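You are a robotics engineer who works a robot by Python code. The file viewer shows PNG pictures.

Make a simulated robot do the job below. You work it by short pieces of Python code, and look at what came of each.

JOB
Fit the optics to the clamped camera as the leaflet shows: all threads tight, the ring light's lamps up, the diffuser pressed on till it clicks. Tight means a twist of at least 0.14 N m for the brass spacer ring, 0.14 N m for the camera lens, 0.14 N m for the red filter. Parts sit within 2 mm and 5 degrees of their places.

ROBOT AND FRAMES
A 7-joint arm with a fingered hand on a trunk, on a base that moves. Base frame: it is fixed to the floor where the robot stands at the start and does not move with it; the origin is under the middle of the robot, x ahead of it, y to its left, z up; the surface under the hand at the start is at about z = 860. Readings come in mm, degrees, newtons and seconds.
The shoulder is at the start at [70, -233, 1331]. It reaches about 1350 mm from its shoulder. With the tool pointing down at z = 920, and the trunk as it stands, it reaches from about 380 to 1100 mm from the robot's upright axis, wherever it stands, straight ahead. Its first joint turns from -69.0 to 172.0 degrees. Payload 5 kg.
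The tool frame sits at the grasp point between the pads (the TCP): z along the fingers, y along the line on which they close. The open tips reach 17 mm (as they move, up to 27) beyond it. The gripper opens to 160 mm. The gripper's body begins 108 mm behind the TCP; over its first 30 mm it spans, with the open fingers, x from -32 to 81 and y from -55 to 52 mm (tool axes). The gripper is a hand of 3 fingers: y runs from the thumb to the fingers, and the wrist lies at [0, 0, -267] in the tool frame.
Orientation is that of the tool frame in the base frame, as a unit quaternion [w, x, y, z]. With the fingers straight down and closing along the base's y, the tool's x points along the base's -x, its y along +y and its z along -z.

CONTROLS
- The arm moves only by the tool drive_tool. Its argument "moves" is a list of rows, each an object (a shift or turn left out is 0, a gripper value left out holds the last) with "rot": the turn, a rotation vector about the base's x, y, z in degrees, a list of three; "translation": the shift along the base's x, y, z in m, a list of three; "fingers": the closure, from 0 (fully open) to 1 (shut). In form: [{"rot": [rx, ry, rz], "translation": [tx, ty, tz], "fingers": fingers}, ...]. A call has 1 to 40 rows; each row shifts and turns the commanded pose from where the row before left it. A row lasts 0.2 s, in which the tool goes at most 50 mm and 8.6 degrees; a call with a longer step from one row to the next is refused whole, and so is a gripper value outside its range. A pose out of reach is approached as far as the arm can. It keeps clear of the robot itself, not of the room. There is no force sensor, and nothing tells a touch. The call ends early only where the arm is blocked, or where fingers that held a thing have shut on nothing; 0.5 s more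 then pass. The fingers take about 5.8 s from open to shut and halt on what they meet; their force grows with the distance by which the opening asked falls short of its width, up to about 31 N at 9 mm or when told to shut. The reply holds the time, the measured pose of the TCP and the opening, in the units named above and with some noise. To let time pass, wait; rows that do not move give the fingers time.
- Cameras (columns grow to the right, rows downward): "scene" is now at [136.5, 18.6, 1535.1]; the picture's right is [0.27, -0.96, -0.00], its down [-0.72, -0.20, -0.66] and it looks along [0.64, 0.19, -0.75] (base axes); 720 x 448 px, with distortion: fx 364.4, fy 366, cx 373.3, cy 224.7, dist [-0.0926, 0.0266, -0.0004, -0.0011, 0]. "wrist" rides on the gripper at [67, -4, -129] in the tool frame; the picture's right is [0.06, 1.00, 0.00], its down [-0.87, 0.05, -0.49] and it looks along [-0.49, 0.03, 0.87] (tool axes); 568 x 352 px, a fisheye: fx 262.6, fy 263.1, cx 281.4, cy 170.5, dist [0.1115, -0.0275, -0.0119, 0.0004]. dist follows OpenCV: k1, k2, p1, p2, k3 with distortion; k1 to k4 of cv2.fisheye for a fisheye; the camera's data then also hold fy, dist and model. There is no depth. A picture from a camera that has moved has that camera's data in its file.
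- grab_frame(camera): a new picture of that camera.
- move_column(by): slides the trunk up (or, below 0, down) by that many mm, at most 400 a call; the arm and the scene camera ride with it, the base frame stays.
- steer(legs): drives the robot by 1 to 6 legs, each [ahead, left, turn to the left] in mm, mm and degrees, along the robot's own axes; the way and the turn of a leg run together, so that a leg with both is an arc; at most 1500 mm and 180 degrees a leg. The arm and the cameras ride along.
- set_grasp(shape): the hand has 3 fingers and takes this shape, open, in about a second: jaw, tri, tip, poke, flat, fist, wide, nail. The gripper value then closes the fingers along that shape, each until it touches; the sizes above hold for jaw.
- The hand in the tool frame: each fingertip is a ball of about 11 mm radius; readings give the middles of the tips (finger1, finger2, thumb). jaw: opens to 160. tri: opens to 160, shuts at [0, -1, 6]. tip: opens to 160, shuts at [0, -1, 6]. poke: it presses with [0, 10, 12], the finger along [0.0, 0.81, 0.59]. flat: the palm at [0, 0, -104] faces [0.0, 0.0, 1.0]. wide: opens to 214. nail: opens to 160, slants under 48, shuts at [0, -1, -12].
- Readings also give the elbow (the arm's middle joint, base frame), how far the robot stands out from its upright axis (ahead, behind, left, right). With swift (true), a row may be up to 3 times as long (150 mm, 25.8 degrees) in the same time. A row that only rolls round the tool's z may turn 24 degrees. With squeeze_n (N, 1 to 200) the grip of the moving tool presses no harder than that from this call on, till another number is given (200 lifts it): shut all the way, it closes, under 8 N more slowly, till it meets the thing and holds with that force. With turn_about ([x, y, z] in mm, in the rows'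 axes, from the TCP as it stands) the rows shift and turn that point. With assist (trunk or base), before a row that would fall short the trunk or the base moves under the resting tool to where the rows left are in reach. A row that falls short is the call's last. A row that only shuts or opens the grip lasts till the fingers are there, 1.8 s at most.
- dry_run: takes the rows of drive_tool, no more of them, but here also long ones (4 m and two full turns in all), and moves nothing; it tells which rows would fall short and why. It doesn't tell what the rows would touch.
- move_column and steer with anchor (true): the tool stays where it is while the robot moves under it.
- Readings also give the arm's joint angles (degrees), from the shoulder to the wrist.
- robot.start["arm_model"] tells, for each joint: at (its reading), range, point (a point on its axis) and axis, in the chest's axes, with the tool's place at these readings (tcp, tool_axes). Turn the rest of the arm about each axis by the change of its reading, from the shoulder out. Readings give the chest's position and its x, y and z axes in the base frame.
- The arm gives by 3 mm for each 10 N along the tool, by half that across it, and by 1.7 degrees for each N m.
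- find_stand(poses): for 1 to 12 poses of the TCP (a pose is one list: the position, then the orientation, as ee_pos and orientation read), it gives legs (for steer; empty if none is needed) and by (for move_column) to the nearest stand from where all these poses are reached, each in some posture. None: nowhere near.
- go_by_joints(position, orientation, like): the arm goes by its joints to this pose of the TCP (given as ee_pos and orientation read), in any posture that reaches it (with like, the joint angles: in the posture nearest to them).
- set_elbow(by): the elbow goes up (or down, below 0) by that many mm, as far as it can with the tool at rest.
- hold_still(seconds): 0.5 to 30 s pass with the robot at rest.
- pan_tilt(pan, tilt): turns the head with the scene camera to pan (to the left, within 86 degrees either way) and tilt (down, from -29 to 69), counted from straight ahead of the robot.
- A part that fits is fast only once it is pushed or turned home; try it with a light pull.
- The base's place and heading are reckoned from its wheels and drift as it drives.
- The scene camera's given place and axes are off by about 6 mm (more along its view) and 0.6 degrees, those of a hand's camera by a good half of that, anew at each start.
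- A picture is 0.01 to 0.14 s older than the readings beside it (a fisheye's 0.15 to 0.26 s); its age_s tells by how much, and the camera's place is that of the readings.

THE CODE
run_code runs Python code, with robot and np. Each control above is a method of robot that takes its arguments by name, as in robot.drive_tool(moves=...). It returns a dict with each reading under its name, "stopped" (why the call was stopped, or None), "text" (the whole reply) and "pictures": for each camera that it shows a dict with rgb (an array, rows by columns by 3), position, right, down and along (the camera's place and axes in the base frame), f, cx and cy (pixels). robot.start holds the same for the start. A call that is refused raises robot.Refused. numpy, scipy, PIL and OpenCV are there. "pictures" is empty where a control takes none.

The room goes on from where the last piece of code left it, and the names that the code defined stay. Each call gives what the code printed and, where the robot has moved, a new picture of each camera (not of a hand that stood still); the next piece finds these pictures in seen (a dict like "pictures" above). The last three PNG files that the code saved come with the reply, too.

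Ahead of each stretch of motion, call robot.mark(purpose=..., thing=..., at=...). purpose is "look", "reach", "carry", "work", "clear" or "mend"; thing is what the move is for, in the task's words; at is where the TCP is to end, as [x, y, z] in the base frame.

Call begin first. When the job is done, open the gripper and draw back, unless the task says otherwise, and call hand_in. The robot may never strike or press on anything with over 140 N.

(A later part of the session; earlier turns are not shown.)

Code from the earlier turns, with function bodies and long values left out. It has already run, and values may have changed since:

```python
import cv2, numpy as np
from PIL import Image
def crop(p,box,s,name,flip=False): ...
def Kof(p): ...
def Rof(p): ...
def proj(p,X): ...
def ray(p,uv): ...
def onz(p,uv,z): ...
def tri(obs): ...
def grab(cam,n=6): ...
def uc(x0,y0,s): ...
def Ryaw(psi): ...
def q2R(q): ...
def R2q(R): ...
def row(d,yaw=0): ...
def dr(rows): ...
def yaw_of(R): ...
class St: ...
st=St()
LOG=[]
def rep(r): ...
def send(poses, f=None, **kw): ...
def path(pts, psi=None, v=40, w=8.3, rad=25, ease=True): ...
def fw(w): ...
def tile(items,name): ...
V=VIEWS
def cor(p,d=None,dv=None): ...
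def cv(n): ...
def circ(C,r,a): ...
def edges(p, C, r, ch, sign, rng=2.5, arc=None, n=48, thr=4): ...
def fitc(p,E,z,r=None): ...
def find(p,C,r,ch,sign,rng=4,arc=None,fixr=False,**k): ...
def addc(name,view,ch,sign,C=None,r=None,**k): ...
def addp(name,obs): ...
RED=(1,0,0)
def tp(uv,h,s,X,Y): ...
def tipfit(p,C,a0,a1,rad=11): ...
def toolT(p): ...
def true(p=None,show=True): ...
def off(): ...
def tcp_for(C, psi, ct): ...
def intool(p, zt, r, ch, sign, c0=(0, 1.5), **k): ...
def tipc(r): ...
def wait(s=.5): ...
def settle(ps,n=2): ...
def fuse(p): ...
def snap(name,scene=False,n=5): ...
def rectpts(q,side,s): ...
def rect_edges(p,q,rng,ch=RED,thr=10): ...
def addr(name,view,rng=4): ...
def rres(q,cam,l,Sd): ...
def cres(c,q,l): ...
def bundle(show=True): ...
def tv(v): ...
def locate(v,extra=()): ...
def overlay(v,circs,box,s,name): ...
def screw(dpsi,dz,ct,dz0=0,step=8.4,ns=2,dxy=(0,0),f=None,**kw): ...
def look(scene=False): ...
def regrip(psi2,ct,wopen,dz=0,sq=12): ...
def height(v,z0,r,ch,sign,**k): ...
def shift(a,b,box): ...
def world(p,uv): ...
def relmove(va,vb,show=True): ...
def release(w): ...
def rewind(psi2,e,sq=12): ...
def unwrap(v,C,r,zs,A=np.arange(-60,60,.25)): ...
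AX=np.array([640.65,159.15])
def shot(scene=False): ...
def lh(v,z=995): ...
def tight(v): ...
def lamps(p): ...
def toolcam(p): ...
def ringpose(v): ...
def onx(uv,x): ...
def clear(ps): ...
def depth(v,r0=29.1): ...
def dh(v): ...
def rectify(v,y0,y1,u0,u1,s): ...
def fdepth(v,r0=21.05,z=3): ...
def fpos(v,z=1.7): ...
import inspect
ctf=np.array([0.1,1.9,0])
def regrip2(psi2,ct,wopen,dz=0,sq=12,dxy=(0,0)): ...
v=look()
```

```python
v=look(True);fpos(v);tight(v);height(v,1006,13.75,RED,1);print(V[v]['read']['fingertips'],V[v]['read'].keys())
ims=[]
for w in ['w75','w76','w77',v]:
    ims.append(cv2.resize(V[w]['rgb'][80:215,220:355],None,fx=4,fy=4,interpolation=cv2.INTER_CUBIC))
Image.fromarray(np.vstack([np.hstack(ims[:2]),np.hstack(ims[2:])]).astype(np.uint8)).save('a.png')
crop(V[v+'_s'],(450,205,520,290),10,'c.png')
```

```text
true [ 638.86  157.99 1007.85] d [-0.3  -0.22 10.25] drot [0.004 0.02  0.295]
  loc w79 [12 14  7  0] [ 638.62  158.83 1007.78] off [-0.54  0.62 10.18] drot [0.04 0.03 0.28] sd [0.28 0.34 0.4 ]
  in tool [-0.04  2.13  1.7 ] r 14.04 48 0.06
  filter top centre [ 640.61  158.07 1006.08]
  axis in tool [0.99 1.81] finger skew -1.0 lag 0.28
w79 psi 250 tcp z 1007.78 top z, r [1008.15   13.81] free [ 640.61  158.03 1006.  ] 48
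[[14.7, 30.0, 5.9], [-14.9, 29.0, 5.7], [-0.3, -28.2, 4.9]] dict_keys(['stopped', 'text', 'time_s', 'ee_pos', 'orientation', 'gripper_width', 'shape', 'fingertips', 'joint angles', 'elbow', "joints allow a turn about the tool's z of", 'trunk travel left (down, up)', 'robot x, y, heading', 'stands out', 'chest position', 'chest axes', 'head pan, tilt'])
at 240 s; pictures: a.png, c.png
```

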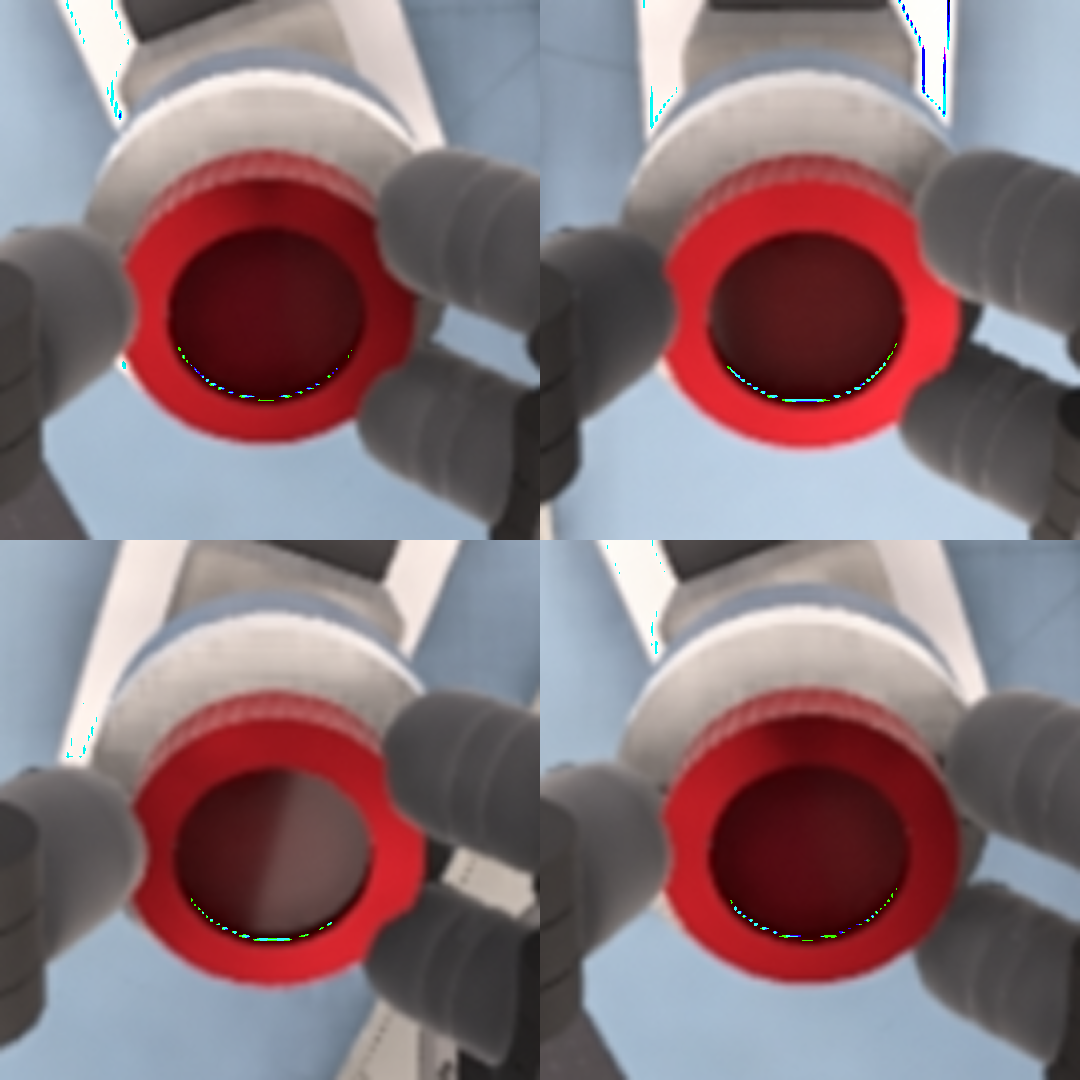

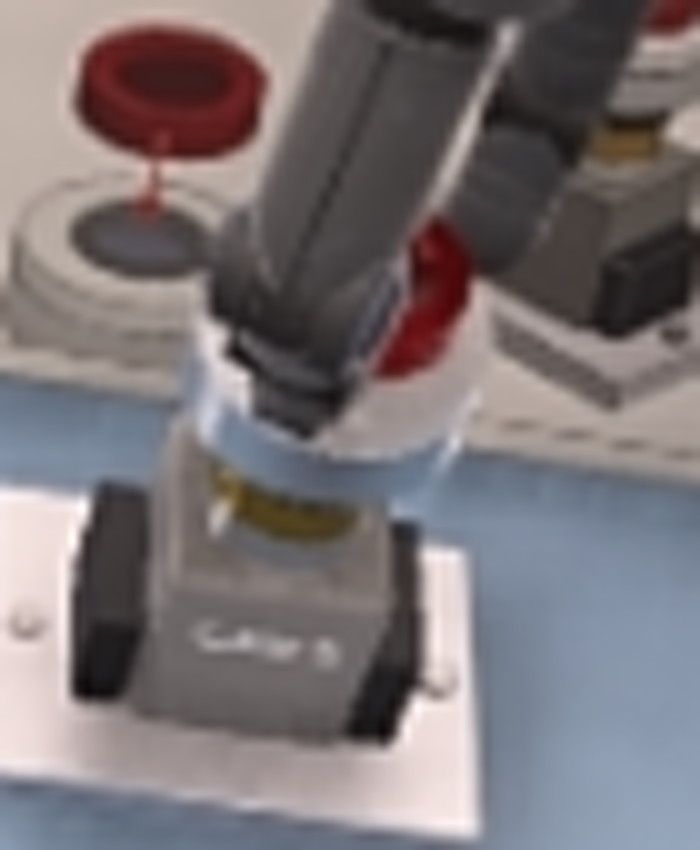

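```python
for i,(p,psi,r) in enumerate(LOG):
    T=np.array(r['fingertips'])
    print(i,round(r['time_s'],1),p.round(1),round(psi),'w',r['gripper_width'],'sum',round((T[0,1]+T[1,1])/2-T[2,1],1),T.tolist())
```

```text
], [-0.2, -24.3, 3.9]]
6 22.9 [639.7 158.4 949.1] 250 w 27.1 sum 46.6 [[15.2, 22.0, 5.9], [-14.9, 22.6, 5.6], [-0.2, -24.3, 3.9]]
7 25.9 [642.6 159.8 947.7] 150 w 27.7 sum 47.0 [[15.2, 22.0, 5.9], [-15.2, 23.3, 6.0], [-0.2, -24.3, 3.9]]
8 31.8 [639.6 156.9 947.2] -70 w 27.0 sum 47.0 [[15.2, 22.0, 5.9], [-15.2, 23.3, 6.0], [-0.2, -24.3, 3.9]]
9 38.1 [639.5 158.4 947.7] 250 w 25.1 sum 47.7 [[14.9, 24.0, 6.0], [-15.6, 22.4, 5.9], [0.0, -24.5, 4.3]]
10 41.9 [644.4 159.8 947.3] 120 w 23.6 sum 47.6 [[14.4, 23.7, 7.5], [-15.6, 22.4, 5.9], [0.0, -24.5, 4.3]]
11 44.8 [643.2 155.9 947. ] 20 w 23.1 sum 47.6 [[14.4, 23.7, 7.5], [-15.6, 22.4, 5.9], [0.0, -24.5, 4.3]]
12 47.5 [639.7 157.1 946.8] -70 w 23.1 sum 47.6 [[14.4, 23.7, 7.5], [-15.6, 22.4, 5.9], [0.0, -24.5, 4.3]]
13 48.7 [639.7 157.1 946.8] -70 w 43.9 sum 67.0 [[14.6, 33.0, 5.7], [-15.3, 33.2, 6.5], [0.2, -33.9, 4.6]]
14 53.9 [639.7 159.3 946.2] 240 w 26.6 sum 47.6 [[14.6, 23.6, 5.1], [-15.3, 23.9, 5.6], [0.1, -23.9, 4.0]]
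15 54.7 [639.7 159.5 946.2] 236 w 26.7 sum 47.6 [[14.6, 23.6, 5.1], [-15.3, 23.9, 5.6], [0.1, -23.9, 4.0]]
16 58.0 [644. 160. 946.] 120 w 26.7 sum 47.6 [[14.6, 23.6, 5.1], [-15.3, 23.9, 5.6], [0.1, -23.9, 4.0]]
17 60.9 [643.3 156.2 945.8] 20 w 26.7 sum 47.6 [[14.6, 23.6, 5.1], [-15.3, 23.9, 5.6], [0.1, -23.9, 4.0]]
18 63.6 [639.8 157.2 945.7] -70 w 26.7 sum 47.6 [[14.6, 23.6, 5.1], [-15.3, 23.9, 5.6], [0.1, -23.9, 4.0]]
19 69.7 [639.7 159.3 945.3] 240 w 24.6 sum 47.2 [[14.3, 21.4, 6.2], [-15.3, 23.9, 5.6], [-0.6, -24.6, 5.3]]
20 73.1 [644.  160.  945.1] 120 w 24.3 sum 47.2 [[14.3, 21.4, 6.2], [-15.3, 23.9, 5.6], [-0.6, -24.6, 5.3]]
21 76.0 [643.3 156.2 944.9] 20 w 23.7 sum 44.9 [[15.2, 19.7, 5.4], [-14.9, 24.5, 7.1], [-0.1, -22.8, 5.2]]
22 77.2 [643.3 156.2 944.9] 20 w 57.4 sum 78.9 [[14.9, 41.2, 6.7], [-15.5, 37.0, 5.5], [0.1, -39.8, 5.3]]
23 84.4 [682.  420.8 941. ] 270 w 55.6 sum 76.2 [[14.9, 38.0, 5.9], [-15.7, 37.1, 5.7], [-0.3, -38.7, 4.9]]
24 85.9 [682.2 422.4 874.8] 270 w 49.6 sum 71.0 [[15.3, 36.1, 6.6], [-14.8, 34.2, 5.7], [0.5, -35.8, 5.1]]
25 87.8 [682.2 422.4 874.8] 270 w 30.9 sum 52.4 [[14.6, 25.7, 6.1], [-15.0, 25.2, 6.2], [0.0, -26.9, 4.4]]
26 91.0 [639.6 158.8 970.2] 250 w 29.3 sum 51.7 [[14.6, 25.7, 6.1], [-14.7, 25.3, 6.9], [0.1, -26.2, 5.7]]
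27 92.7 [638.9 157.9 960.6] 250 w 29.2 sum 51.9 [[14.6, 25.7, 6.1], [-15.6, 23.9, 6.4], [-0.1, -27.1, 4.5]]
28 100.8 [639.2 156.4 959.2] -70 w 31.2 sum 51.6 [[14.6, 25.7, 6.1], [-15.2, 25.2, 5.5], [0.6, -26.1, 4.2]]
29 107.4 [638.9 157.9 959.5] 250 w 29.2 sum 51.4 [[15.4, 27.0, 7.1], [-15.2, 25.2, 5.5], [-0.5, -25.3, 5.4]]
30 115.5 [639.2 156.4 958.8] -70 w 30.0 sum 51.6 [[15.2, 27.4, 6.6], [-15.2, 25.2, 5.5], [-0.5, -25.3, 5.4]]
31 121.7 [638.8 158.1 958.8] 250 w 29.8 sum 50.4 [[14.6, 25.0, 5.0], [-15.2, 25.2, 5.5], [-0.5, -25.3, 5.4]]
32 126.0 [644.  158.4 958.4] 90 w 30.4 sum 50.4 [[14.6, 25.0, 5.0], [-15.2, 25.2, 5.5], [0.0, -25.3, 3.8]]
33 130.3 [639.2 156.4 958.1] -70 w 30.4 sum 50.4 [[14.6, 25.0, 5.0], [-15.2, 25.2, 5.5], [0.0, -25.3, 3.8]]
34 136.4 [638.8 158.1 958.3] 250 w 31.1 sum 52.2 [[15.7, 27.3, 6.0], [-15.2, 25.2, 5.5], [-0.3, -25.9, 4.7]]
35 139.9 [643.  159.9 958. ] 130 w 30.5 sum 50.9 [[15.0, 25.4, 6.7], [-15.2, 25.2, 5.5], [-1.3, -25.6, 3.9]]
36 142.2 [644.  157.  957.9] 60 w 30.5 sum 51.5 [[15.1, 24.2, 6.1], [-15.2, 27.6, 6.3], [-1.3, -25.6, 3.9]]
37 143.5 [643.6 156.2 957.9] 40 w 29.8 sum 50.6 [[15.0, 24.7, 5.8], [-15.3, 26.1, 6.1], [0.4, -25.2, 3.9]]
38 144.9 [643.6 156.2 957.9] 40 w 59.9 sum 82.9 [[14.8, 41.0, 6.2], [-15.2, 40.2, 7.2], [0.3, -42.3, 4.8]]
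39 147.4 [643.3 156.9 956.1] 40 w 28.9 sum 52.0 [[14.9, 25.1, 5.6], [-15.0, 26.0, 6.9], [-0.3, -26.5, 3.8]]
40 148.9 [642.5 156.2 956.1] 15 w 28.6 sum 51.2 [[14.6, 22.9, 6.5], [-15.0, 26.0, 6.9], [-0.3, -26.7, 4.7]]
41 150.3 [642.5 156.2 956.1] 15 w 60.5 sum 83.2 [[15.1, 41.0, 5.6], [-15.4, 41.1, 5.9], [-0.5, -42.2, 5.5]]
42 153.2 [646.3 -17.7 876.3] 15 w 73.7 sum 97.2 [[15.1, 47.3, 5.6], [-15.4, 47.6, 6.1], [0.1, -49.7, 5.4]]
43 155.1 [645.4 -18.7 873.7] 15 w 50.3 sum 72.6 [[15.0, 35.7, 6.3], [-15.0, 37.3, 5.7], [-0.4, -36.1, 4.9]]
44 158.4 [ 642.7  156.4 1008.5] 15 w 50.5 sum 72.6 [[15.0, 35.7, 6.3], [-15.0, 37.3, 5.7], [-0.4, -36.1, 4.9]]
45 160.3 [643.5 155.1 996.5] 15 w 50.9 sum 72.6 [[15.0, 35.7, 6.3], [-15.0, 37.3, 5.7], [-0.4, -36.1, 4.9]]
46 162.2 [642.7 155.5 987.5] 15 w 50.9 sum 72.6 [[15.0, 35.7, 6.3], [-15.0, 37.3, 5.7], [-0.4, -36.1, 4.9]]
47 164.3 [642.9 155.7 970.7] 15 w 51.0 sum 72.2 [[14.9, 36.5, 5.8], [-15.0, 37.3, 5.7], [-0.4, -35.3, 3.3]]
48 165.6 [642.9 155.7 973.2] 15 w 71.2 sum 93.6 [[14.2, 47.5, 6.3], [-15.2, 45.8, 5.9], [-0.3, -47.0, 5.6]]
49 169.1 [816.  433.4 891.2] -45 w 69.0 sum 91.9 [[15.3, 45.7, 6.3], [-15.0, 45.4, 5.9], [0.7, -46.4, 5.0]]
50 170.8 [816.3 435.  871.2] -45 w 66.5 sum 88.2 [[14.8, 43.1, 6.3], [-16.2, 43.1, 5.8], [0.5, -45.1, 5.0]]
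51 172.1 [815.2 433.6 868.6] -45 w 65.8 sum 87.6 [[15.4, 41.9, 4.9], [-16.2, 43.1, 5.8], [0.5, -45.1, 5.0]]
52 173.8 [815.2 433.6 868.6] -45 w 49.2 sum 70.4 [[14.9, 35.8, 6.0], [-14.6, 35.4, 6.6], [0.0, -34.8, 5.5]]
53 174.9 [815.2 433.6 880.6] -45 w 49.4 sum 70.4 [[14.9, 35.8, 6.0], [-14.6, 35.4, 6.6], [0.0, -34.8, 5.5]]
54 178.9 [ 643.1  156.9 1005. ] 15 w 49.4 sum 70.4 [[14.9, 35.8, 6.0], [-14.6, 35.4, 6.6], [0.0, -34.8, 5.5]]
55 180.0 [ 641.5  159.6 1000.7] 15 w 49.4 sum 70.4 [[14.9, 35.8, 6.0], [-14.6, 35.4, 6.6], [0.0, -34.8, 5.5]]
56 180.8 [ 642.1  158.5 1000.4] 15 w 49.4 sum 70.4 [[14.9, 35.8, 6.0], [-14.6, 35.4, 6.6], [0.0, -34.8, 5.5]]
57 182.3 [641.9 158.2 994.4] 15 w 49.6 sum 72.0 [[14.9, 35.8, 6.0], [-15.1, 35.7, 7.2], [-0.2, -36.3, 4.0]]
58 183.6 [642.2 158.  988.4] 15 w 49.8 sum 71.9 [[14.9, 35.8, 6.0], [-15.1, 35.5, 6.8], [-0.2, -36.3, 4.0]]
59 185.1 [642.3 157.6 983.9] 15 w 50.4 sum 72.0 [[14.9, 35.8, 6.0], [-15.1, 35.6, 5.6], [-0.2, -36.3, 4.0]]
60 186.8 [642.3 157.3 978.9] 15 w 49.9 sum 69.2 [[15.3, 34.4, 5.8], [-15.6, 33.9, 5.8], [-0.4, -35.1, 4.3]]
61 188.3 [642.3 157.3 969.4] 15 w 52.2 sum 69.7 [[15.3, 35.5, 5.6], [-15.4, 34.3, 5.4], [0.9, -34.8, 3.2]]
62 189.4 [642.3 157.3 973.9] 15 w 52.2 sum 69.4 [[14.5, 34.8, 5.8], [-15.4, 34.3, 5.4], [0.9, -34.8, 3.2]]
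63 191.1 [642.3 157.3 988.4] 15 w 49.3 sum 69.6 [[14.9, 35.3, 5.8], [-13.9, 34.2, 5.7], [0.3, -34.8, 4.0]]
64 192.4 [642.3 157.3 991.9] 15 w 48.6 sum 70.4 [[15.1, 35.7, 5.5], [-15.3, 34.6, 6.1], [-0.1, -35.3, 4.0]]
65 193.7 [642.5 157.3 994.9] 15 w 38.0 sum 56.0 [[14.8, 29.6, 6.4], [-15.7, 30.0, 6.3], [0.2, -26.2, 2.9]]
66 197.2 [643.  156.9 984.9] 15 w 50.1 sum 72.4 [[15.4, 37.1, 6.2], [-14.8, 35.4, 5.5], [0.5, -36.1, 5.4]]
67 198.2 [643.  156.9 988.7] 15 w 49.9 sum 72.6 [[15.4, 37.1, 6.2], [-14.5, 35.9, 7.1], [0.5, -36.1, 5.4]]
68 199.3 [643.  156.9 988.7] 15 w 50.2 sum 73.6 [[14.9, 37.3, 7.4], [-14.5, 35.9, 7.1], [0.1, -37.0, 5.3]]
69 200.6 [642.8 157.1 984.5] 15 w 50.1 sum 72.5 [[15.5, 37.1, 5.9], [-16.1, 35.7, 6.2], [0.7, -36.1, 4.9]]
70 201.8 [642.8 157.1 984.5] 15 w 66.0 sum 87.6 [[14.8, 44.1, 6.1], [-15.8, 42.6, 5.9], [0.5, -44.2, 5.0]]
71 208.5 [604.5 394.9 895.4] 250 w 56.2 sum 77.8 [[14.8, 38.9, 6.2], [-14.9, 37.9, 6.9], [-0.2, -39.4, 4.9]]
72 210.0 [606.1 390.6 870.3] 250 w 50.9 sum 73.0 [[14.4, 35.8, 5.7], [-14.8, 34.8, 6.2], [-0.2, -37.7, 4.5]]
73 211.8 [606.1 390.6 870.3] 250 w 33.3 sum 53.3 [[14.2, 25.7, 5.6], [-14.8, 26.5, 6.1], [0.1, -27.2, 4.2]]
74 215.4 [ 639.4  160.5 1006.2] 250 w 33.7 sum 53.3 [[14.2, 25.7, 5.6], [-14.8, 26.5, 6.1], [0.1, -27.2, 4.2]]
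75 216.6 [ 639.2  158.2 1000.2] 250 w 33.2 sum 53.8 [[14.2, 25.7, 5.6], [-14.7, 25.6, 6.3], [0.5, -28.1, 4.7]]
76 217.9 [639.2 158.2 996.5] 250 w 34.0 sum 53.8 [[14.2, 25.7, 5.6], [-14.7, 25.6, 6.3], [0.3, -28.1, 3.6]]
77 222.2 [642.9 157.8 996.2] 90 w 34.9 sum 53.6 [[16.0, 25.3, 4.2], [-14.7, 25.6, 6.3], [0.3, -28.1, 3.6]]
78 226.5 [639.2 156.9 995.9] -70 w 34.8 sum 53.5 [[14.8, 26.9, 6.1], [-14.9, 26.7, 5.8], [-0.2, -26.7, 3.9]]
79 236.5 [639.2 158.2 997.6] 250 w 35.3 sum 57.7 [[14.7, 30.0, 5.9], [-14.9, 29.0, 5.7], [-0.3, -28.2, 4.9]]
at 240 s; pictures: none, as the robot has not moved
```

```python
def f3(v,r0=13.87):
    import io,contextlib
    with contextlib.redirect_stdout(io.StringIO()):
        c,rr,_=intool(V[v],1.7,13.75,(1,0,0),1,c0=(0,2.2))
    t,R=tv(v);cam=R.T@(cv(v)['position']-t);c2=cam+(c-cam)*r0/rr
    X=t+R@c2;print(v,'psi',round(V[v]['cmd'][1]),'r',round(rr,3),'tool',c2.round(2),'world',X.round(2),'tcp',t.round(2));return X
for w in ['w71','w72','w73','w74','w75','w76','w77','w78','w79']:
    try:f3(w)
    except Exception as e: print(w,e)
for w in V:
    if w.endswith('_s'):continue
    try:
        t,R=tv(w);c=V[w]['cmd']
        if np.hypot(*(t[:2]-AX))<8: print(w,round(c[1]),np.round(c[0],1),(t-c[0]).round(2))
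    except Exception as e: pass
```

```text
w71 psi 250 r 13.768 tool [-0.71  2.28  2.67] world [606.06 389.99 876.64] tcp [604.16 391.43 879.32]
w72 psi 250 r 13.817 tool [-0.28  2.02  2.2 ] world [ 640.84  161.77 1015.13] tcp [ 639.04  162.72 1017.34]
w73 psi 250 r 13.758 tool [-0.35  1.67  2.76] world [ 640.61  158.67 1007.89] tcp [ 639.17  159.57 1010.66]
w74 psi 250 r 13.874 tool [-0.26  1.71  1.66] world [ 640.87  158.78 1007.53] tcp [ 639.36  159.61 1009.2 ]
w75 psi 250 r 13.869 tool [-0.28  1.72  1.71] world [ 640.89  158.73 1007.38] tcp [ 639.38  159.57 1009.09]
w76 psi 90 r 13.9 tool [-0.69  1.79  1.41] world [ 640.64  159.5  1007.21] tcp [ 642.43  158.83 1008.62]
w77 psi -70 r 13.901 tool [-0.25  2.69  1.4 ] world [ 640.77  158.78 1006.76] tcp [ 638.17  158.08 1008.17]
w78 psi 250 r 14.056 tool [ 0.77  2.09 -0.04] world [ 640.82  158.81 1007.44] tcp [ 638.6   158.79 1007.4 ]
w79 psi 250 r 14.042 tool [0.78 2.05 0.09] world [ 640.8   158.87 1007.69] tcp [ 638.62  158.83 1007.78]
w7 250 [641.1 158.7 959.1] [-0.7   1.2   4.27]
w8 250 [639.7 158.4 949.1] [-1.08  1.24  4.82]
w9 150 [642.6 159.8 947.7] [-1.4   1.03  5.33]
w10 -70 [639.6 156.9 947.2] [-1.17  0.98  5.46]
w11 250 [639.5 158.4 947.7] [-1.98  0.51  3.09]
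w12 120 [644.4 159.8 947.3] [-2.51  0.85  3.49]
w13 20 [643.2 155.9 947. ] [-1.31  1.11  3.44]
w14 -70 [639.7 157.1 946.8] [-1.26  0.32  4.09]
w15 -70 [639.7 157.1 946.8] [-1.63  0.91  5.13]
w16 240 [639.7 159.3 946.2] [-1.79  0.81  3.66]
w17 236 [639.7 159.5 946.2] [-1.61  0.63  3.66]
w18 120 [644. 160. 946.] [-1.83  0.17  4.39]
w19 20 [643.3 156.2 945.8] [-1.25  0.55  4.12]
w20 -70 [639.8 157.2 945.7] [-1.26  0.53  3.86]
w21 120 [644.  160.  945.1] [-1.37  0.14  4.12]
w22 20 [643.3 156.2 944.9] [-4.26 -0.81  4.4 ]
w23 20 [643.3 156.2 944.9] [-0.34 -0.16  5.32]
w27 250 [639.6 158.8 970.2] [-0.35  1.82  6.78]
w28 250 [638.9 157.9 960.6] [-0.26  1.07  7.91]
w29 -70 [639.2 156.4 959.2] [-0.59  1.47  8.17]
w30 250 [638.9 157.9 959.5] [-1.35  1.26  7.36]
w31 -70 [639.2 156.4 958.8] [-0.89  0.74  7.39]
w32 90 [644.  158.4 958.4] [-1.2   0.68  6.71]
w33 -70 [639.2 156.4 958.1] [-0.72  1.24  6.86]
w34 130 [643.  159.9 958. ] [-1.59  1.44  8.32]
w35 60 [644.  157.  957.9] [-1.44 -0.4   7.62]
w36 40 [643.6 156.2 957.9] [-1.46  0.2   8.06]
w37 40 [643.6 156.2 957.9] [-0.47  0.27  8.56]
w38 40 [643.3 156.9 956.1] [-1.06  0.6   8.64]
w39 15 [642.5 156.2 956.1] [-3.47  0.35  8.49]
w40 15 [642.5 156.2 956.1] [-1.91  0.45  8.31]
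w43 15 [ 642.7  156.4 1008.5] [-1.91  1.81  9.87]
w44 15 [643.5 155.1 996.5] [-1.    1.19 10.17]
w45 15 [642.7 155.5 987.5] [-1.26  0.83  9.84]
w46 15 [642.9 155.7 970.7] [-1.08  0.25 12.95]
w47 15 [642.9 155.7 973.2] [-0.27  0.06  8.56]
w53 15 [ 643.1  156.9 1005. ] [ 0.42 -1.95  9.51]
w54 15 [ 641.5  159.6 1000.7] [-0.36 -0.35  9.35]
w55 15 [ 642.1  158.5 1000.4] [ 0.19 -0.27  8.96]
w56 15 [641.9 158.2 994.4] [-0.75 -0.36  9.86]
w57 15 [642.2 158.  988.4] [-0.75  0.35 11.13]
w58 15 [642.3 157.6 983.9] [-0.54  0.63 14.07]
w59 15 [642.3 157.3 978.9] [-0.08  0.74 17.88]
w60 15 [642.3 157.3 969.4] [ 0.22  0.93 25.2 ]
w61 15 [642.3 157.3 973.9] [ 0.31  1.14 21.4 ]
w62 15 [642.3 157.3 988.4] [-0.85  0.48 10.64]
w63 15 [642.3 157.3 991.9] [-1.12  0.45  9.15]
w64 15 [642.5 157.3 994.9] [-1.55  0.24  9.99]
w65 15 [643.  156.9 984.9] [-0.65 -0.38  9.25]
w66 15 [643.  156.9 988.7] [-0.84 -0.18  9.29]
w67 15 [643.  156.9 988.7] [-0.79 -0.17  9.23]
w68 15 [642.8 157.1 984.5] [-0.52  0.11  8.98]
w72 250 [ 639.4  160.5 1006.2] [-0.36  2.18 11.14]
w73 250 [ 639.2  158.2 1000.2] [ 0.01  1.36 10.46]
w74 250 [639.2 158.2 996.5] [ 0.2  1.4 12.7]
w75 250 [639.2 158.2 996.5] [ 0.22  1.37 12.59]
w76 90 [642.9 157.8 996.2] [-0.45  1.08 12.42]
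w77 -70 [639.2 156.9 995.9] [-1.06  1.17 12.27]
w78 250 [639.2 158.2 997.6] [-0.56  0.58  9.8 ]
w79 250 [639.2 158.2 997.6] [-0.54  0.62 10.18]
at 240 s; pictures: none, as the robot has not moved
```

```python
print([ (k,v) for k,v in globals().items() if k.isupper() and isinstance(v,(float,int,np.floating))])
print([k for k in V])
def cr(p,box,s):
    x0,y0,x1,y1=box;return np.clip(cv2.resize(p['rgb'][y0:y1,x0:x1].astype(np.float32),None,fx=s,fy=s,interpolation=cv2.INTER_CUBIC),0,255).astype(np.uint8)
Image.fromarray(np.vstack([np.hstack([cr(V[a],(0,0,568,352),1) for a in r]) for r in (('w68','w69'),('w70','w71'),('w72','w73'))])).save('a.png')
Image.fromarray(cr(V['w76'],(0,0,200,170),5)).save('b.png')
Image.fromarray(cr(V['w77'],(330,0,568,330),3)).save('c.png')
```

```text
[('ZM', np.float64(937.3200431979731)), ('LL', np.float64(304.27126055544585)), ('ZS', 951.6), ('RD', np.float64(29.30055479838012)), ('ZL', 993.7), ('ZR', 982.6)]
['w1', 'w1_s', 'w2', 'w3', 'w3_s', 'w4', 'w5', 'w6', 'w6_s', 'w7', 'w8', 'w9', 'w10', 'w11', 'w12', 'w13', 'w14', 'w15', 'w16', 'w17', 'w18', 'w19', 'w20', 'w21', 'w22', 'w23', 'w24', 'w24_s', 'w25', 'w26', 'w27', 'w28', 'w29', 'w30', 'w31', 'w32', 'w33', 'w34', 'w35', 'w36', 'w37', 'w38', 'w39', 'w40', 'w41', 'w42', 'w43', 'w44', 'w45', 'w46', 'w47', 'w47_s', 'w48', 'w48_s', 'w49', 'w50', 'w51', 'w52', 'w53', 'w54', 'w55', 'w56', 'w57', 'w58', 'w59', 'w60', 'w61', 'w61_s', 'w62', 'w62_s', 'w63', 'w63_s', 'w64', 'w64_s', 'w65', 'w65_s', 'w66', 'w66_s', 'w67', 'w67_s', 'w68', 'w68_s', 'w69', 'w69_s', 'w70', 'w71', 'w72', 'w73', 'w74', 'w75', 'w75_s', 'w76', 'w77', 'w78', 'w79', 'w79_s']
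at 240 s; pictures: a.png, b.png, c.png
```

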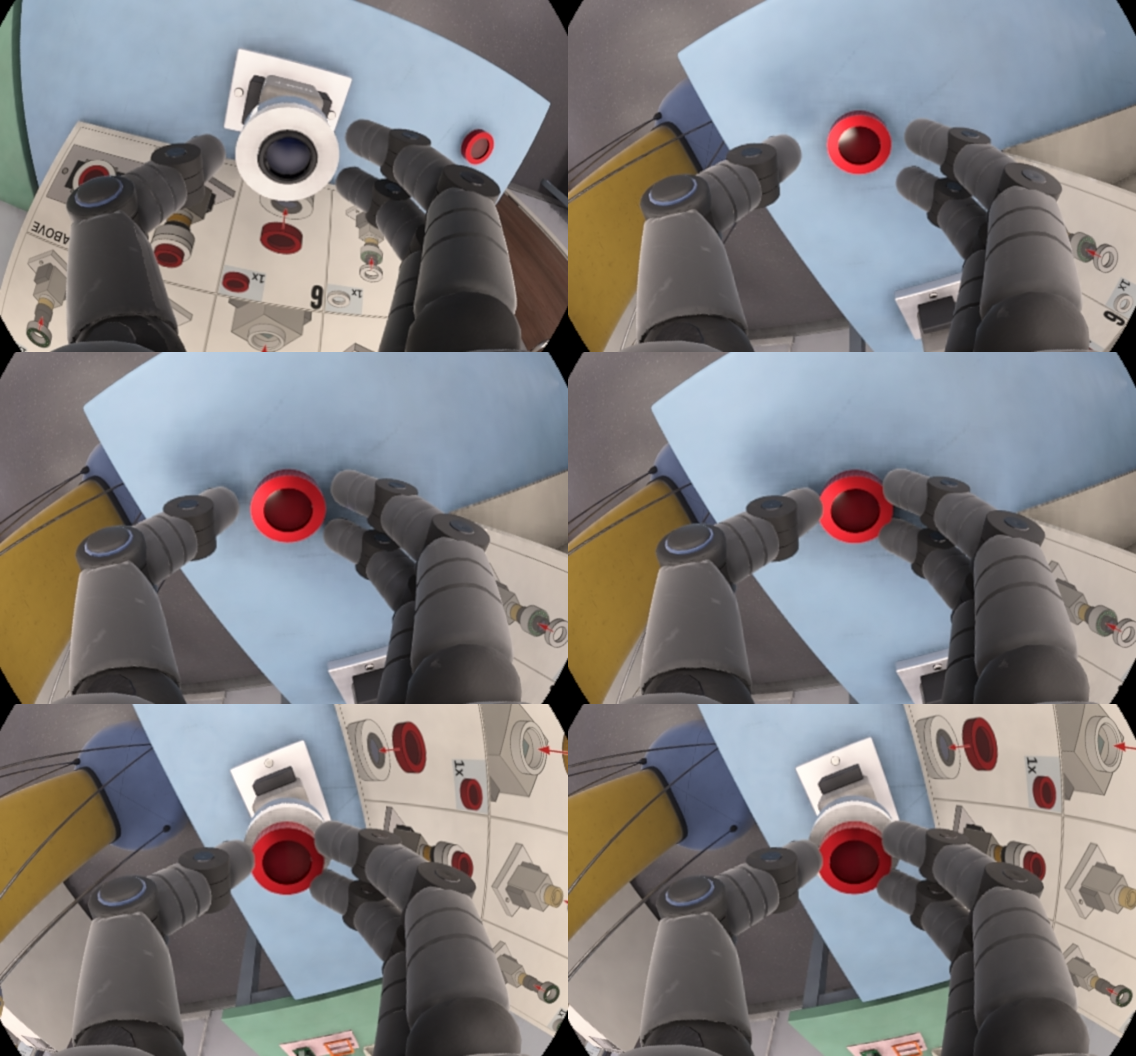

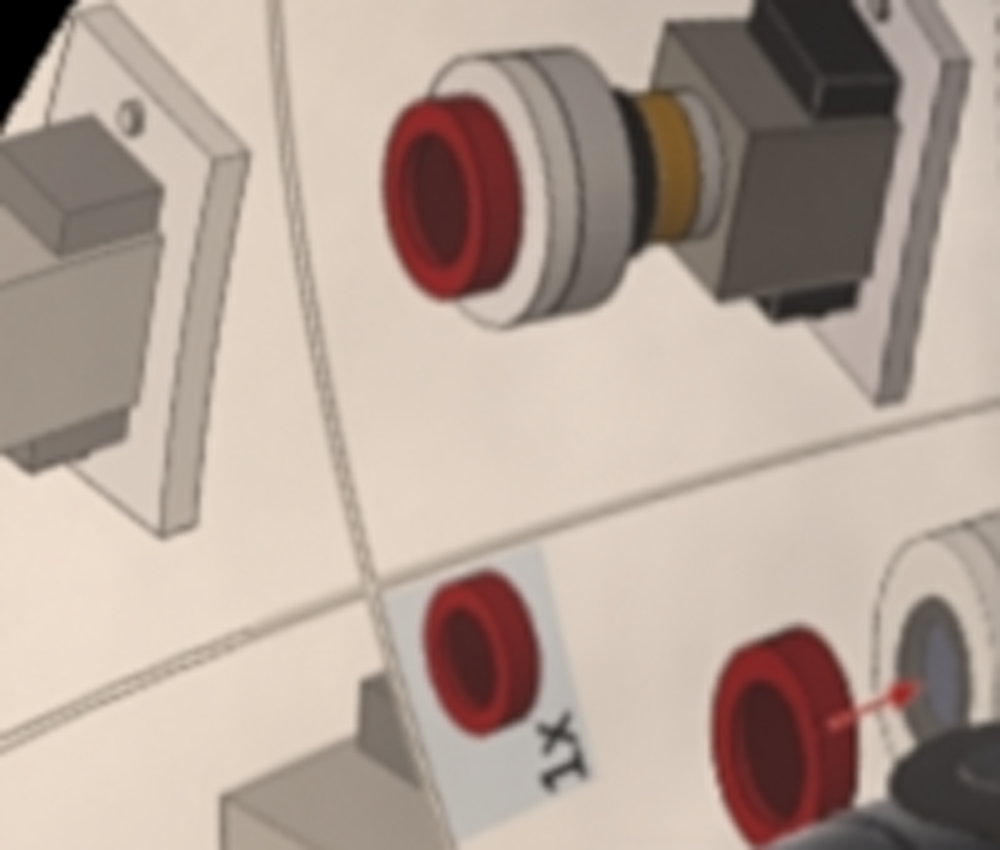

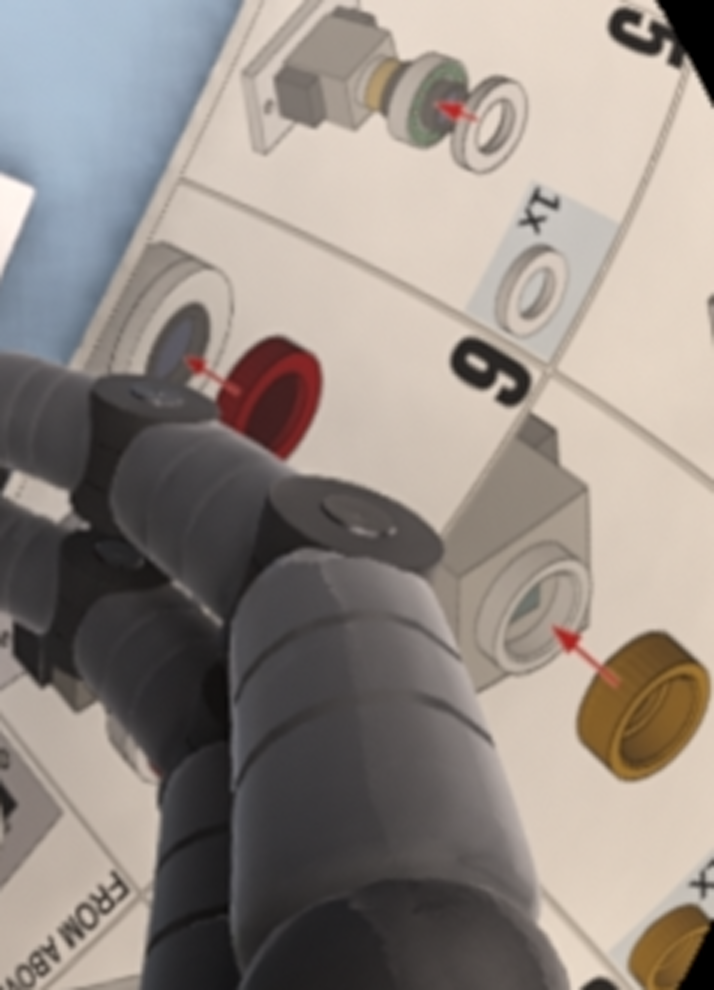

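```python
def tipov(v,box=(215,85,375,225),s=4,rb=11):
    p=cv(v);t,R=tv(v);im=cr(V[v],box,s).copy()
    for T in V[v]['read']['fingertips']:
        C=t+R@np.array(T);d=C-p['position'];d/=np.linalg.norm(d);a=np.cross(d,[1,0,0]);a/=np.linalg.norm(a);b=np.cross(d,a)
        P=np.array([C+rb*(np.cos(k)*a+np.sin(k)*b) for k in np.linspace(0,6.28,50)])
        for u in proj(p,P): cv2.circle(im,tuple(np.round((u-box[:2]+.5)*s-.5).astype(int)),1,(0,255,0),-1)
    return im
Image.fromarray(np.vstack([np.hstack([tipov(a) for a in r]) for r in (('w16','w30'),('w75','w79'))])).save('a.png')
overlay('w68',[(np.r_[AX,993.7],17.5),(np.r_[AX,993.7],14.5),(np.r_[AX,991.6],29.3)],(225,90,350,210),7,'b.png')
```

```text
at 240 s; pictures: a.png, b.png
```

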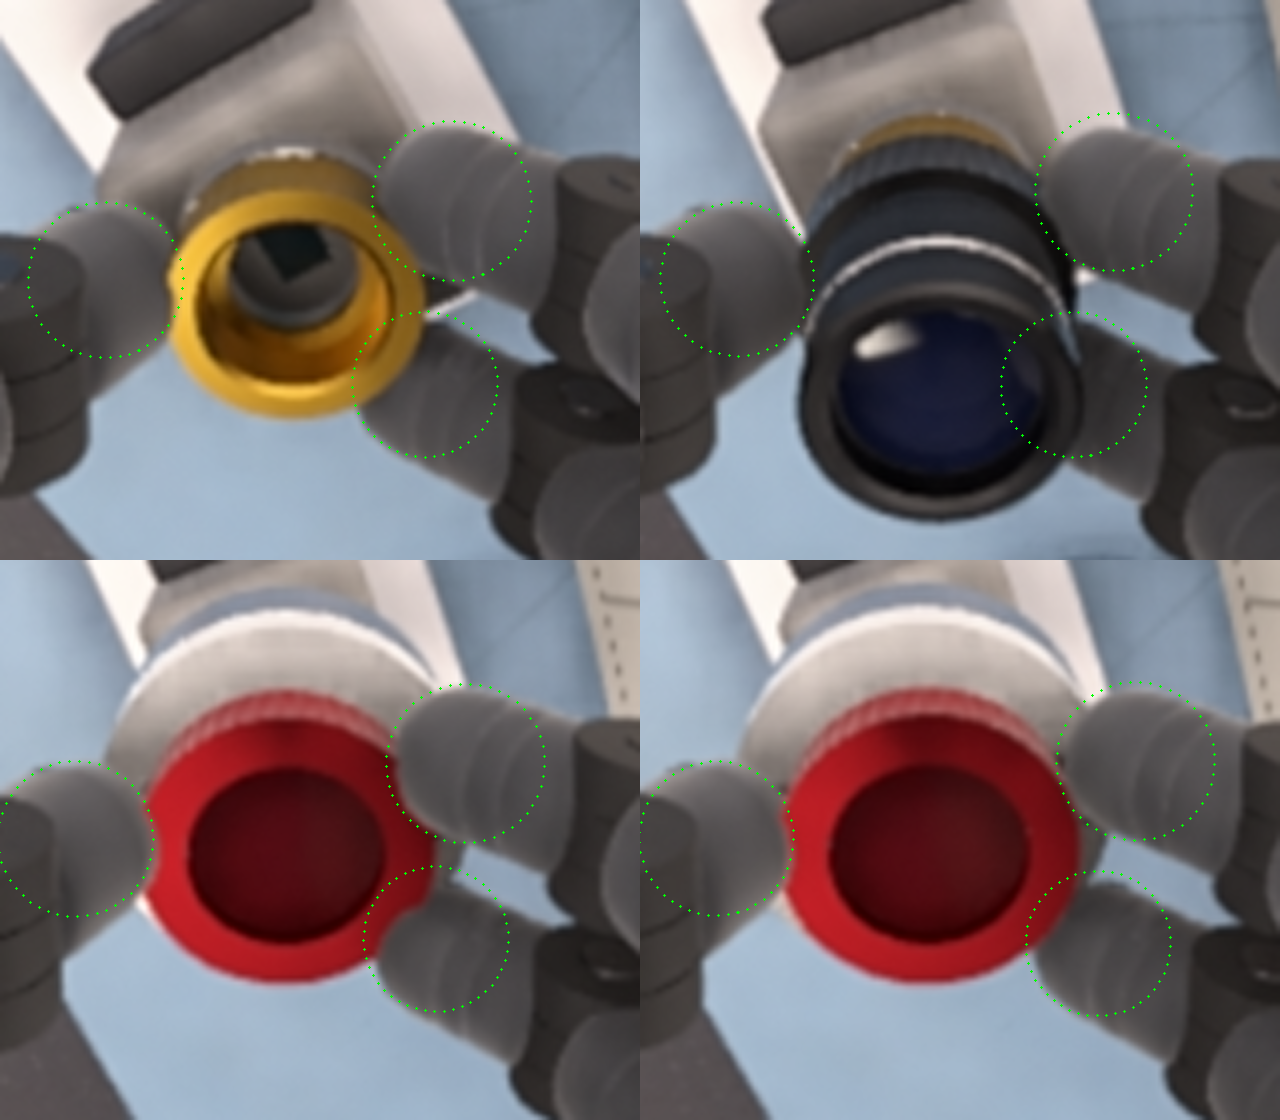

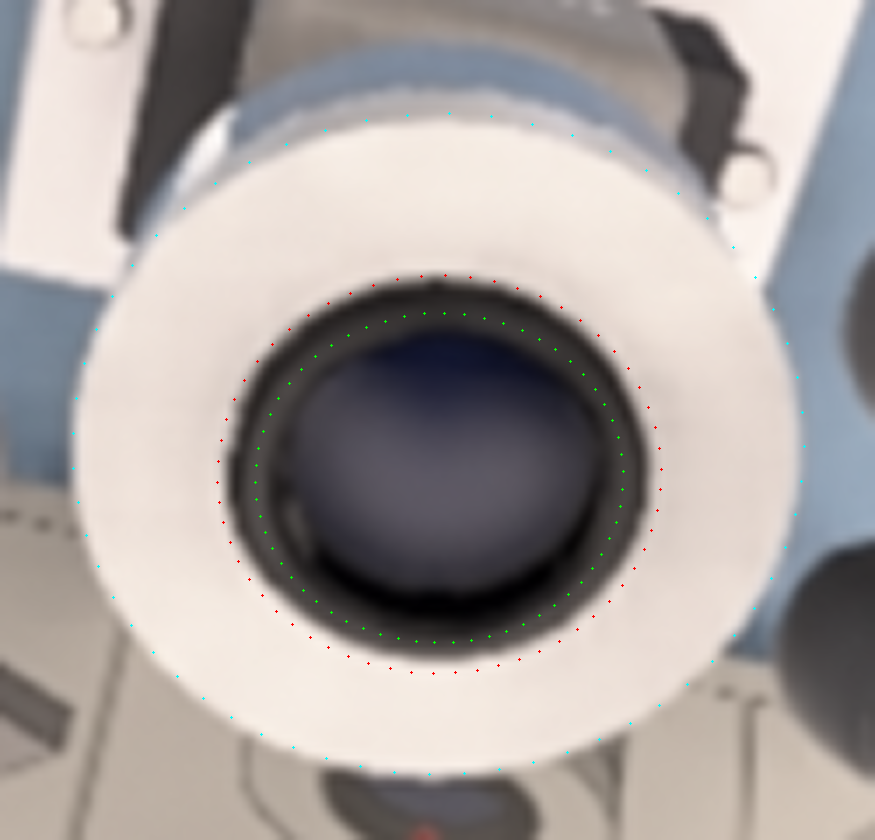

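```python
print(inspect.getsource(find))
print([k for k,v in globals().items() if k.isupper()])
for w in ['w7','w8','w9','w10','w11','w14','w15','w16','w20','w22','w23']:
    try: height(w,954,17.0,(1,0.3,-1.3),-1)
    except Exception as e: print(w,e)
```

```text
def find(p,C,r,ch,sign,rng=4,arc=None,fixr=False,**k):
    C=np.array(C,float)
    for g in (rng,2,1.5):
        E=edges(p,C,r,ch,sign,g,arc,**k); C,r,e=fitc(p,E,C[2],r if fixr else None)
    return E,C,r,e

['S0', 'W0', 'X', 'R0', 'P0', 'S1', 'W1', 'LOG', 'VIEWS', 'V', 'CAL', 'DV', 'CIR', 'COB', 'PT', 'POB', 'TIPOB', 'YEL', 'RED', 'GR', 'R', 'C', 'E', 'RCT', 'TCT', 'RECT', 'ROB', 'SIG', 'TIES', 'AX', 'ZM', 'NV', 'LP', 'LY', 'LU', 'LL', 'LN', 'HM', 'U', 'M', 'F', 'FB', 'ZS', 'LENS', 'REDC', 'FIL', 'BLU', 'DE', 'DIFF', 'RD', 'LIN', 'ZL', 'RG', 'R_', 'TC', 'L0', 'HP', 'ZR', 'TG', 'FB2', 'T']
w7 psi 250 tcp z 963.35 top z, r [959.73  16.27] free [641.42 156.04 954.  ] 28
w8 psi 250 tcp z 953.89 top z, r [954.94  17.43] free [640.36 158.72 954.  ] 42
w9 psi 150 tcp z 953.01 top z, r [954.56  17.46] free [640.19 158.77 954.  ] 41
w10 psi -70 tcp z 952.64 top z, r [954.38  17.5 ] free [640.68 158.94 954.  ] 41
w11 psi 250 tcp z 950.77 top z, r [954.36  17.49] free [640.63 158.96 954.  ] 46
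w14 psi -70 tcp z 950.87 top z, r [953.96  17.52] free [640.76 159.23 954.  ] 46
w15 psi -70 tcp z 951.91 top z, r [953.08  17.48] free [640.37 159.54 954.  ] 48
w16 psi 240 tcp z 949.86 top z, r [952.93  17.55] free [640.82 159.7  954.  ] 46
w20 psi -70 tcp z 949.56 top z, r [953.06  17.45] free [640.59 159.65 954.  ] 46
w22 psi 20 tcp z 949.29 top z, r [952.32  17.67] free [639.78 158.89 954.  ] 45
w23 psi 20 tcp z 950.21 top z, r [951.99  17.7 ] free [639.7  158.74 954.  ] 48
at 240 s; pictures: none, as the robot has not moved
```

```python
for a,b in (('w73','w75'),('w74','w75'),('w75','w78'),('w75','w79')):
    print(a,b);relmove(a,b)
```

```text
w73 w75
  move w73->w75: rot [ 0.014 -0.062 -0.034] shift [-0.12  0.04 -1.04] n 111 res 0.044
w74 w75
  move w74->w75: rot [ 0.     0.001 -0.   ] shift [ 0. -0.  0.] n 103 res 0.004
w75 w78
  move w75->w78: rot [ 0.133 -0.147  0.164] shift [-0.53 -0.75 -2.11] n 102 res 0.049
w75 w79
  move w75->w79: rot [ 0.152 -0.079  0.154] shift [-0.51 -0.76 -1.98] n 102 res 0.054
at 240 s; pictures: none, as the robot has not moved
```

```python
p0=st.p+[0,0,1.5]
send([(p0,250),(p0,250,1.0),(p0,250),(p0,250)],squeeze_n=12)
v=look();relmove('w79',v);fpos(v);f3(v);tight(v)
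```

```text
t=243.1 pos=[639.2, 158.1, 1008.4] cmd=[639.2 158.2 999.1] dpos=[ 0.  -0.1  9.3] psi=250.0 drot=[-0.03 -0.16  0.37] w=36.0 stop=None
   tips [[15.2, 31.3, 5.6], [-15.2, 30.0, 6.2], [-0.3, -28.2, 4.9]] j [125.6, 20.8, -132.5, 121.3, -50.2, 14.7, -157.2]
  true [ 638.72  159.18 1008.13] d [-0.44  0.97  9.03] drot [ 0.029 -0.022  0.233]
  loc w80 [12 14  7  0] [ 638.27  159.03 1008.13] off [-0.89  0.82  9.03] drot [ 0.02 -0.    0.22] sd [0.28 0.31 0.39]
  move w79->w80: rot [-0.033 -0.03  -0.037] shift [-0.28  0.18  0.35] n 108 res 0.025
  in tool [0.09 2.43 1.7 ] r 13.99 48 0.06
  filter top centre [ 640.59  158.3  1006.43]
w80 psi 250 r 13.989 tool [0.65 2.36 0.59] world [ 640.72  158.85 1007.54] tcp [ 638.27  159.03 1008.13]
  axis in tool [0.92 2.2 ] finger skew -1.3 lag 0.22
at 243 s; pictures: scene, wrist
```

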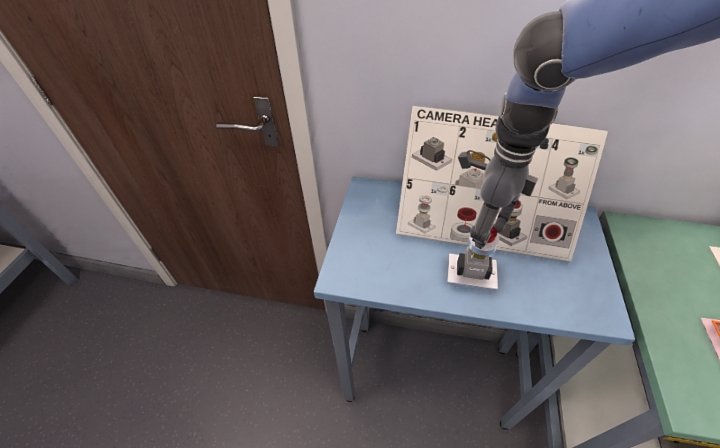

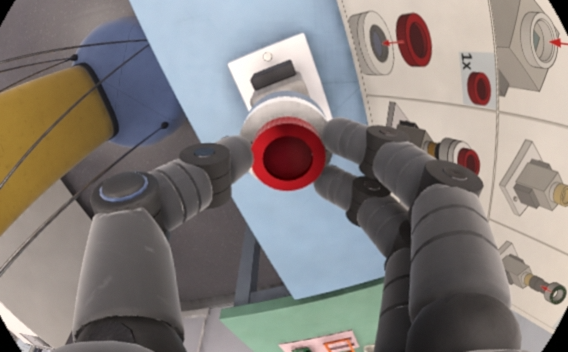

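```python
ctf=np.array([0.3,2.2,0])
screw(-320,-0.7,ctf,dz0=-0.7,step=8.5,dxy=(0,0.2))
v=look();f3(v);tight(v);height(v,1006,13.75,RED,1);relmove('w77',v);fpos(v)
```

```text
t=251.2 pos=[639.6, 156.9, 1008.0] cmd=[639.4 156.9 997.7] dpos=[ 0.2 -0.  10.3] psi=-70.0 drot=[-0.1  -0.35  0.36] w=35.9 stop=None
   tips [[15.3, 31.5, 5.5], [-15.2, 30.0, 6.2], [-0.4, -27.0, 4.8]] j [110.2, 29.5, -111.0, 120.3, -72.2, 9.2, 158.5]
  true [ 638.64  157.43 1007.33] d [-0.73  0.53  9.63] drot [ 0.005 -0.252  0.553]
  loc w81 [ 6 14 14  0] [ 638.14  156.74 1007.44] off [-1.23 -0.16  9.74] drot [-0.02 -0.23  0.52] sd [0.31 0.33 0.4 ]
w81 psi -70 r 13.916 tool [1.1  3.44 1.27] world [ 640.98  158.98 1006.18] tcp [ 638.14  156.74 1007.44]
  axis in tool [1.38 3.18] finger skew -1.5 lag 0.52
w81 psi -70 tcp z 1007.44 top z, r [1006.77   13.79] free [ 641.03  158.91 1006.  ] 48
  move w77->w81: rot [-0.18  -0.359 -0.011] shift [-0.22 -1.29 -0.81] n 77 res 0.025
  in tool [0.88 3.47 1.7 ] r 13.92 48 0.06
  filter top centre [ 641.08  158.78 1005.75]
at 252 s; pictures: scene, wrist
```

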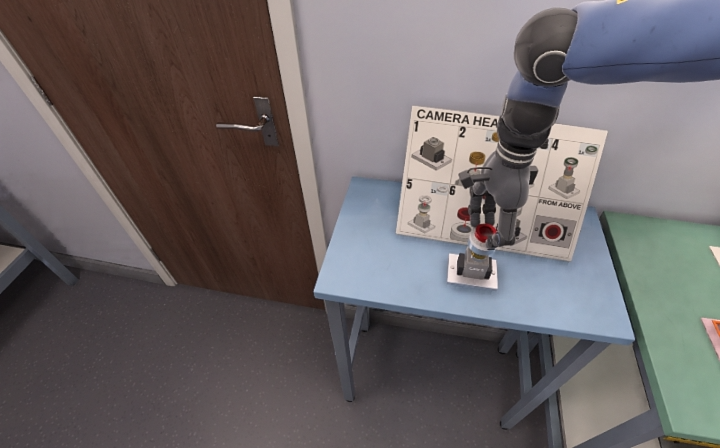

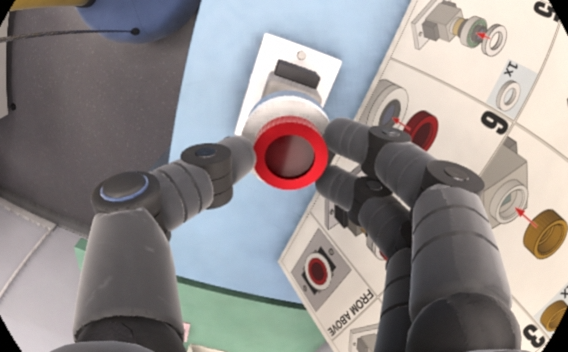

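```python
regrip(250,ctf,52,dz=0.5)
va=look();f3(va);tight(va);height(va,1006,13.75,RED,1)
screw(-320,-0.7,ctf,dz0=-0.2,step=8.5)
v=look();f3(v);tight(v);height(v,1006,13.75,RED,1);relmove('w81',v);fpos(v)
```

```text
t=260.2 pos=[638.6, 157.7, 1009.2] cmd=[639.2 158.4 998.2] dpos=[-0.6 -0.7 11. ] psi=250.0 drot=[0.06 0.32 0.37] w=33.2 stop=None
   tips [[15.0, 28.1, 5.8], [-14.4, 25.6, 6.0], [-0.6, -27.7, 5.3]] j [125.5, 21.1, -132.1, 121.1, -50.6, 15.1, -157.6]
  true [ 638.11  157.87 1008.71] d [-1.05 -0.54 10.51] drot [0.067 0.27  0.268]
  loc w82 [12 14  7  0] [ 638.33  157.71 1008.82] off [-0.82 -0.7  10.62] drot [0.06 0.26 0.26] sd [0.27 0.31 0.39]
w82 psi 250 r 13.806 tool [1.87 1.92 2.31] world [ 640.76  158.82 1006.51] tcp [ 638.33  157.71 1008.82]
  axis in tool [2.14 1.72] finger skew -2.5 lag 0.26
w82 psi 250 tcp z 1008.82 top z, r [1007.09   13.8 ] free [ 640.69  158.58 1006.  ] 48
t=268.4 pos=[639.3, 155.9, 1008.3] cmd=[639.4 156.9 997.3] dpos=[-0.1 -1.  11. ] psi=-70.0 drot=[ 0.19 -0.13  0.52] w=34.1 stop=None
   tips [[14.3, 28.0, 5.9], [-15.3, 25.9, 5.5], [-0.1, -27.4, 4.1]] j [111.4, 29.2, -112.6, 120.2, -70.6, 9.8, 158.2]
  true [ 638.85  156.53 1008.46] d [-0.51 -0.37 11.16] drot [ 0.111 -0.081  0.619]
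  loc w83 [ 6 14 14  0] [ 638.71  156.65 1008.29] off [-0.65 -0.25 10.99] drot [ 0.12 -0.08  0.58] sd [0.28 0.32 0.4 ]
w83 psi -70 r 13.803 tool [1.36 2.61 2.34] world [ 640.68  158.85 1005.96] tcp [ 638.71  156.65 1008.29]
  axis in tool [1.65 2.68] finger skew -2.1 lag 0.58
w83 psi -70 tcp z 1008.29 top z, r [1006.5    13.82] free [ 640.66  158.87 1006.  ] 48
  move w81->w83: rot [0.096 0.18  0.049] shift [0.67 0.05 0.53] n 76 res 0.021
  in tool [1.68 2.57 1.7 ] r 13.8 48 0.06
  filter top centre [ 640.53  159.13 1006.59]
at 268 s; pictures: scene, wrist
```

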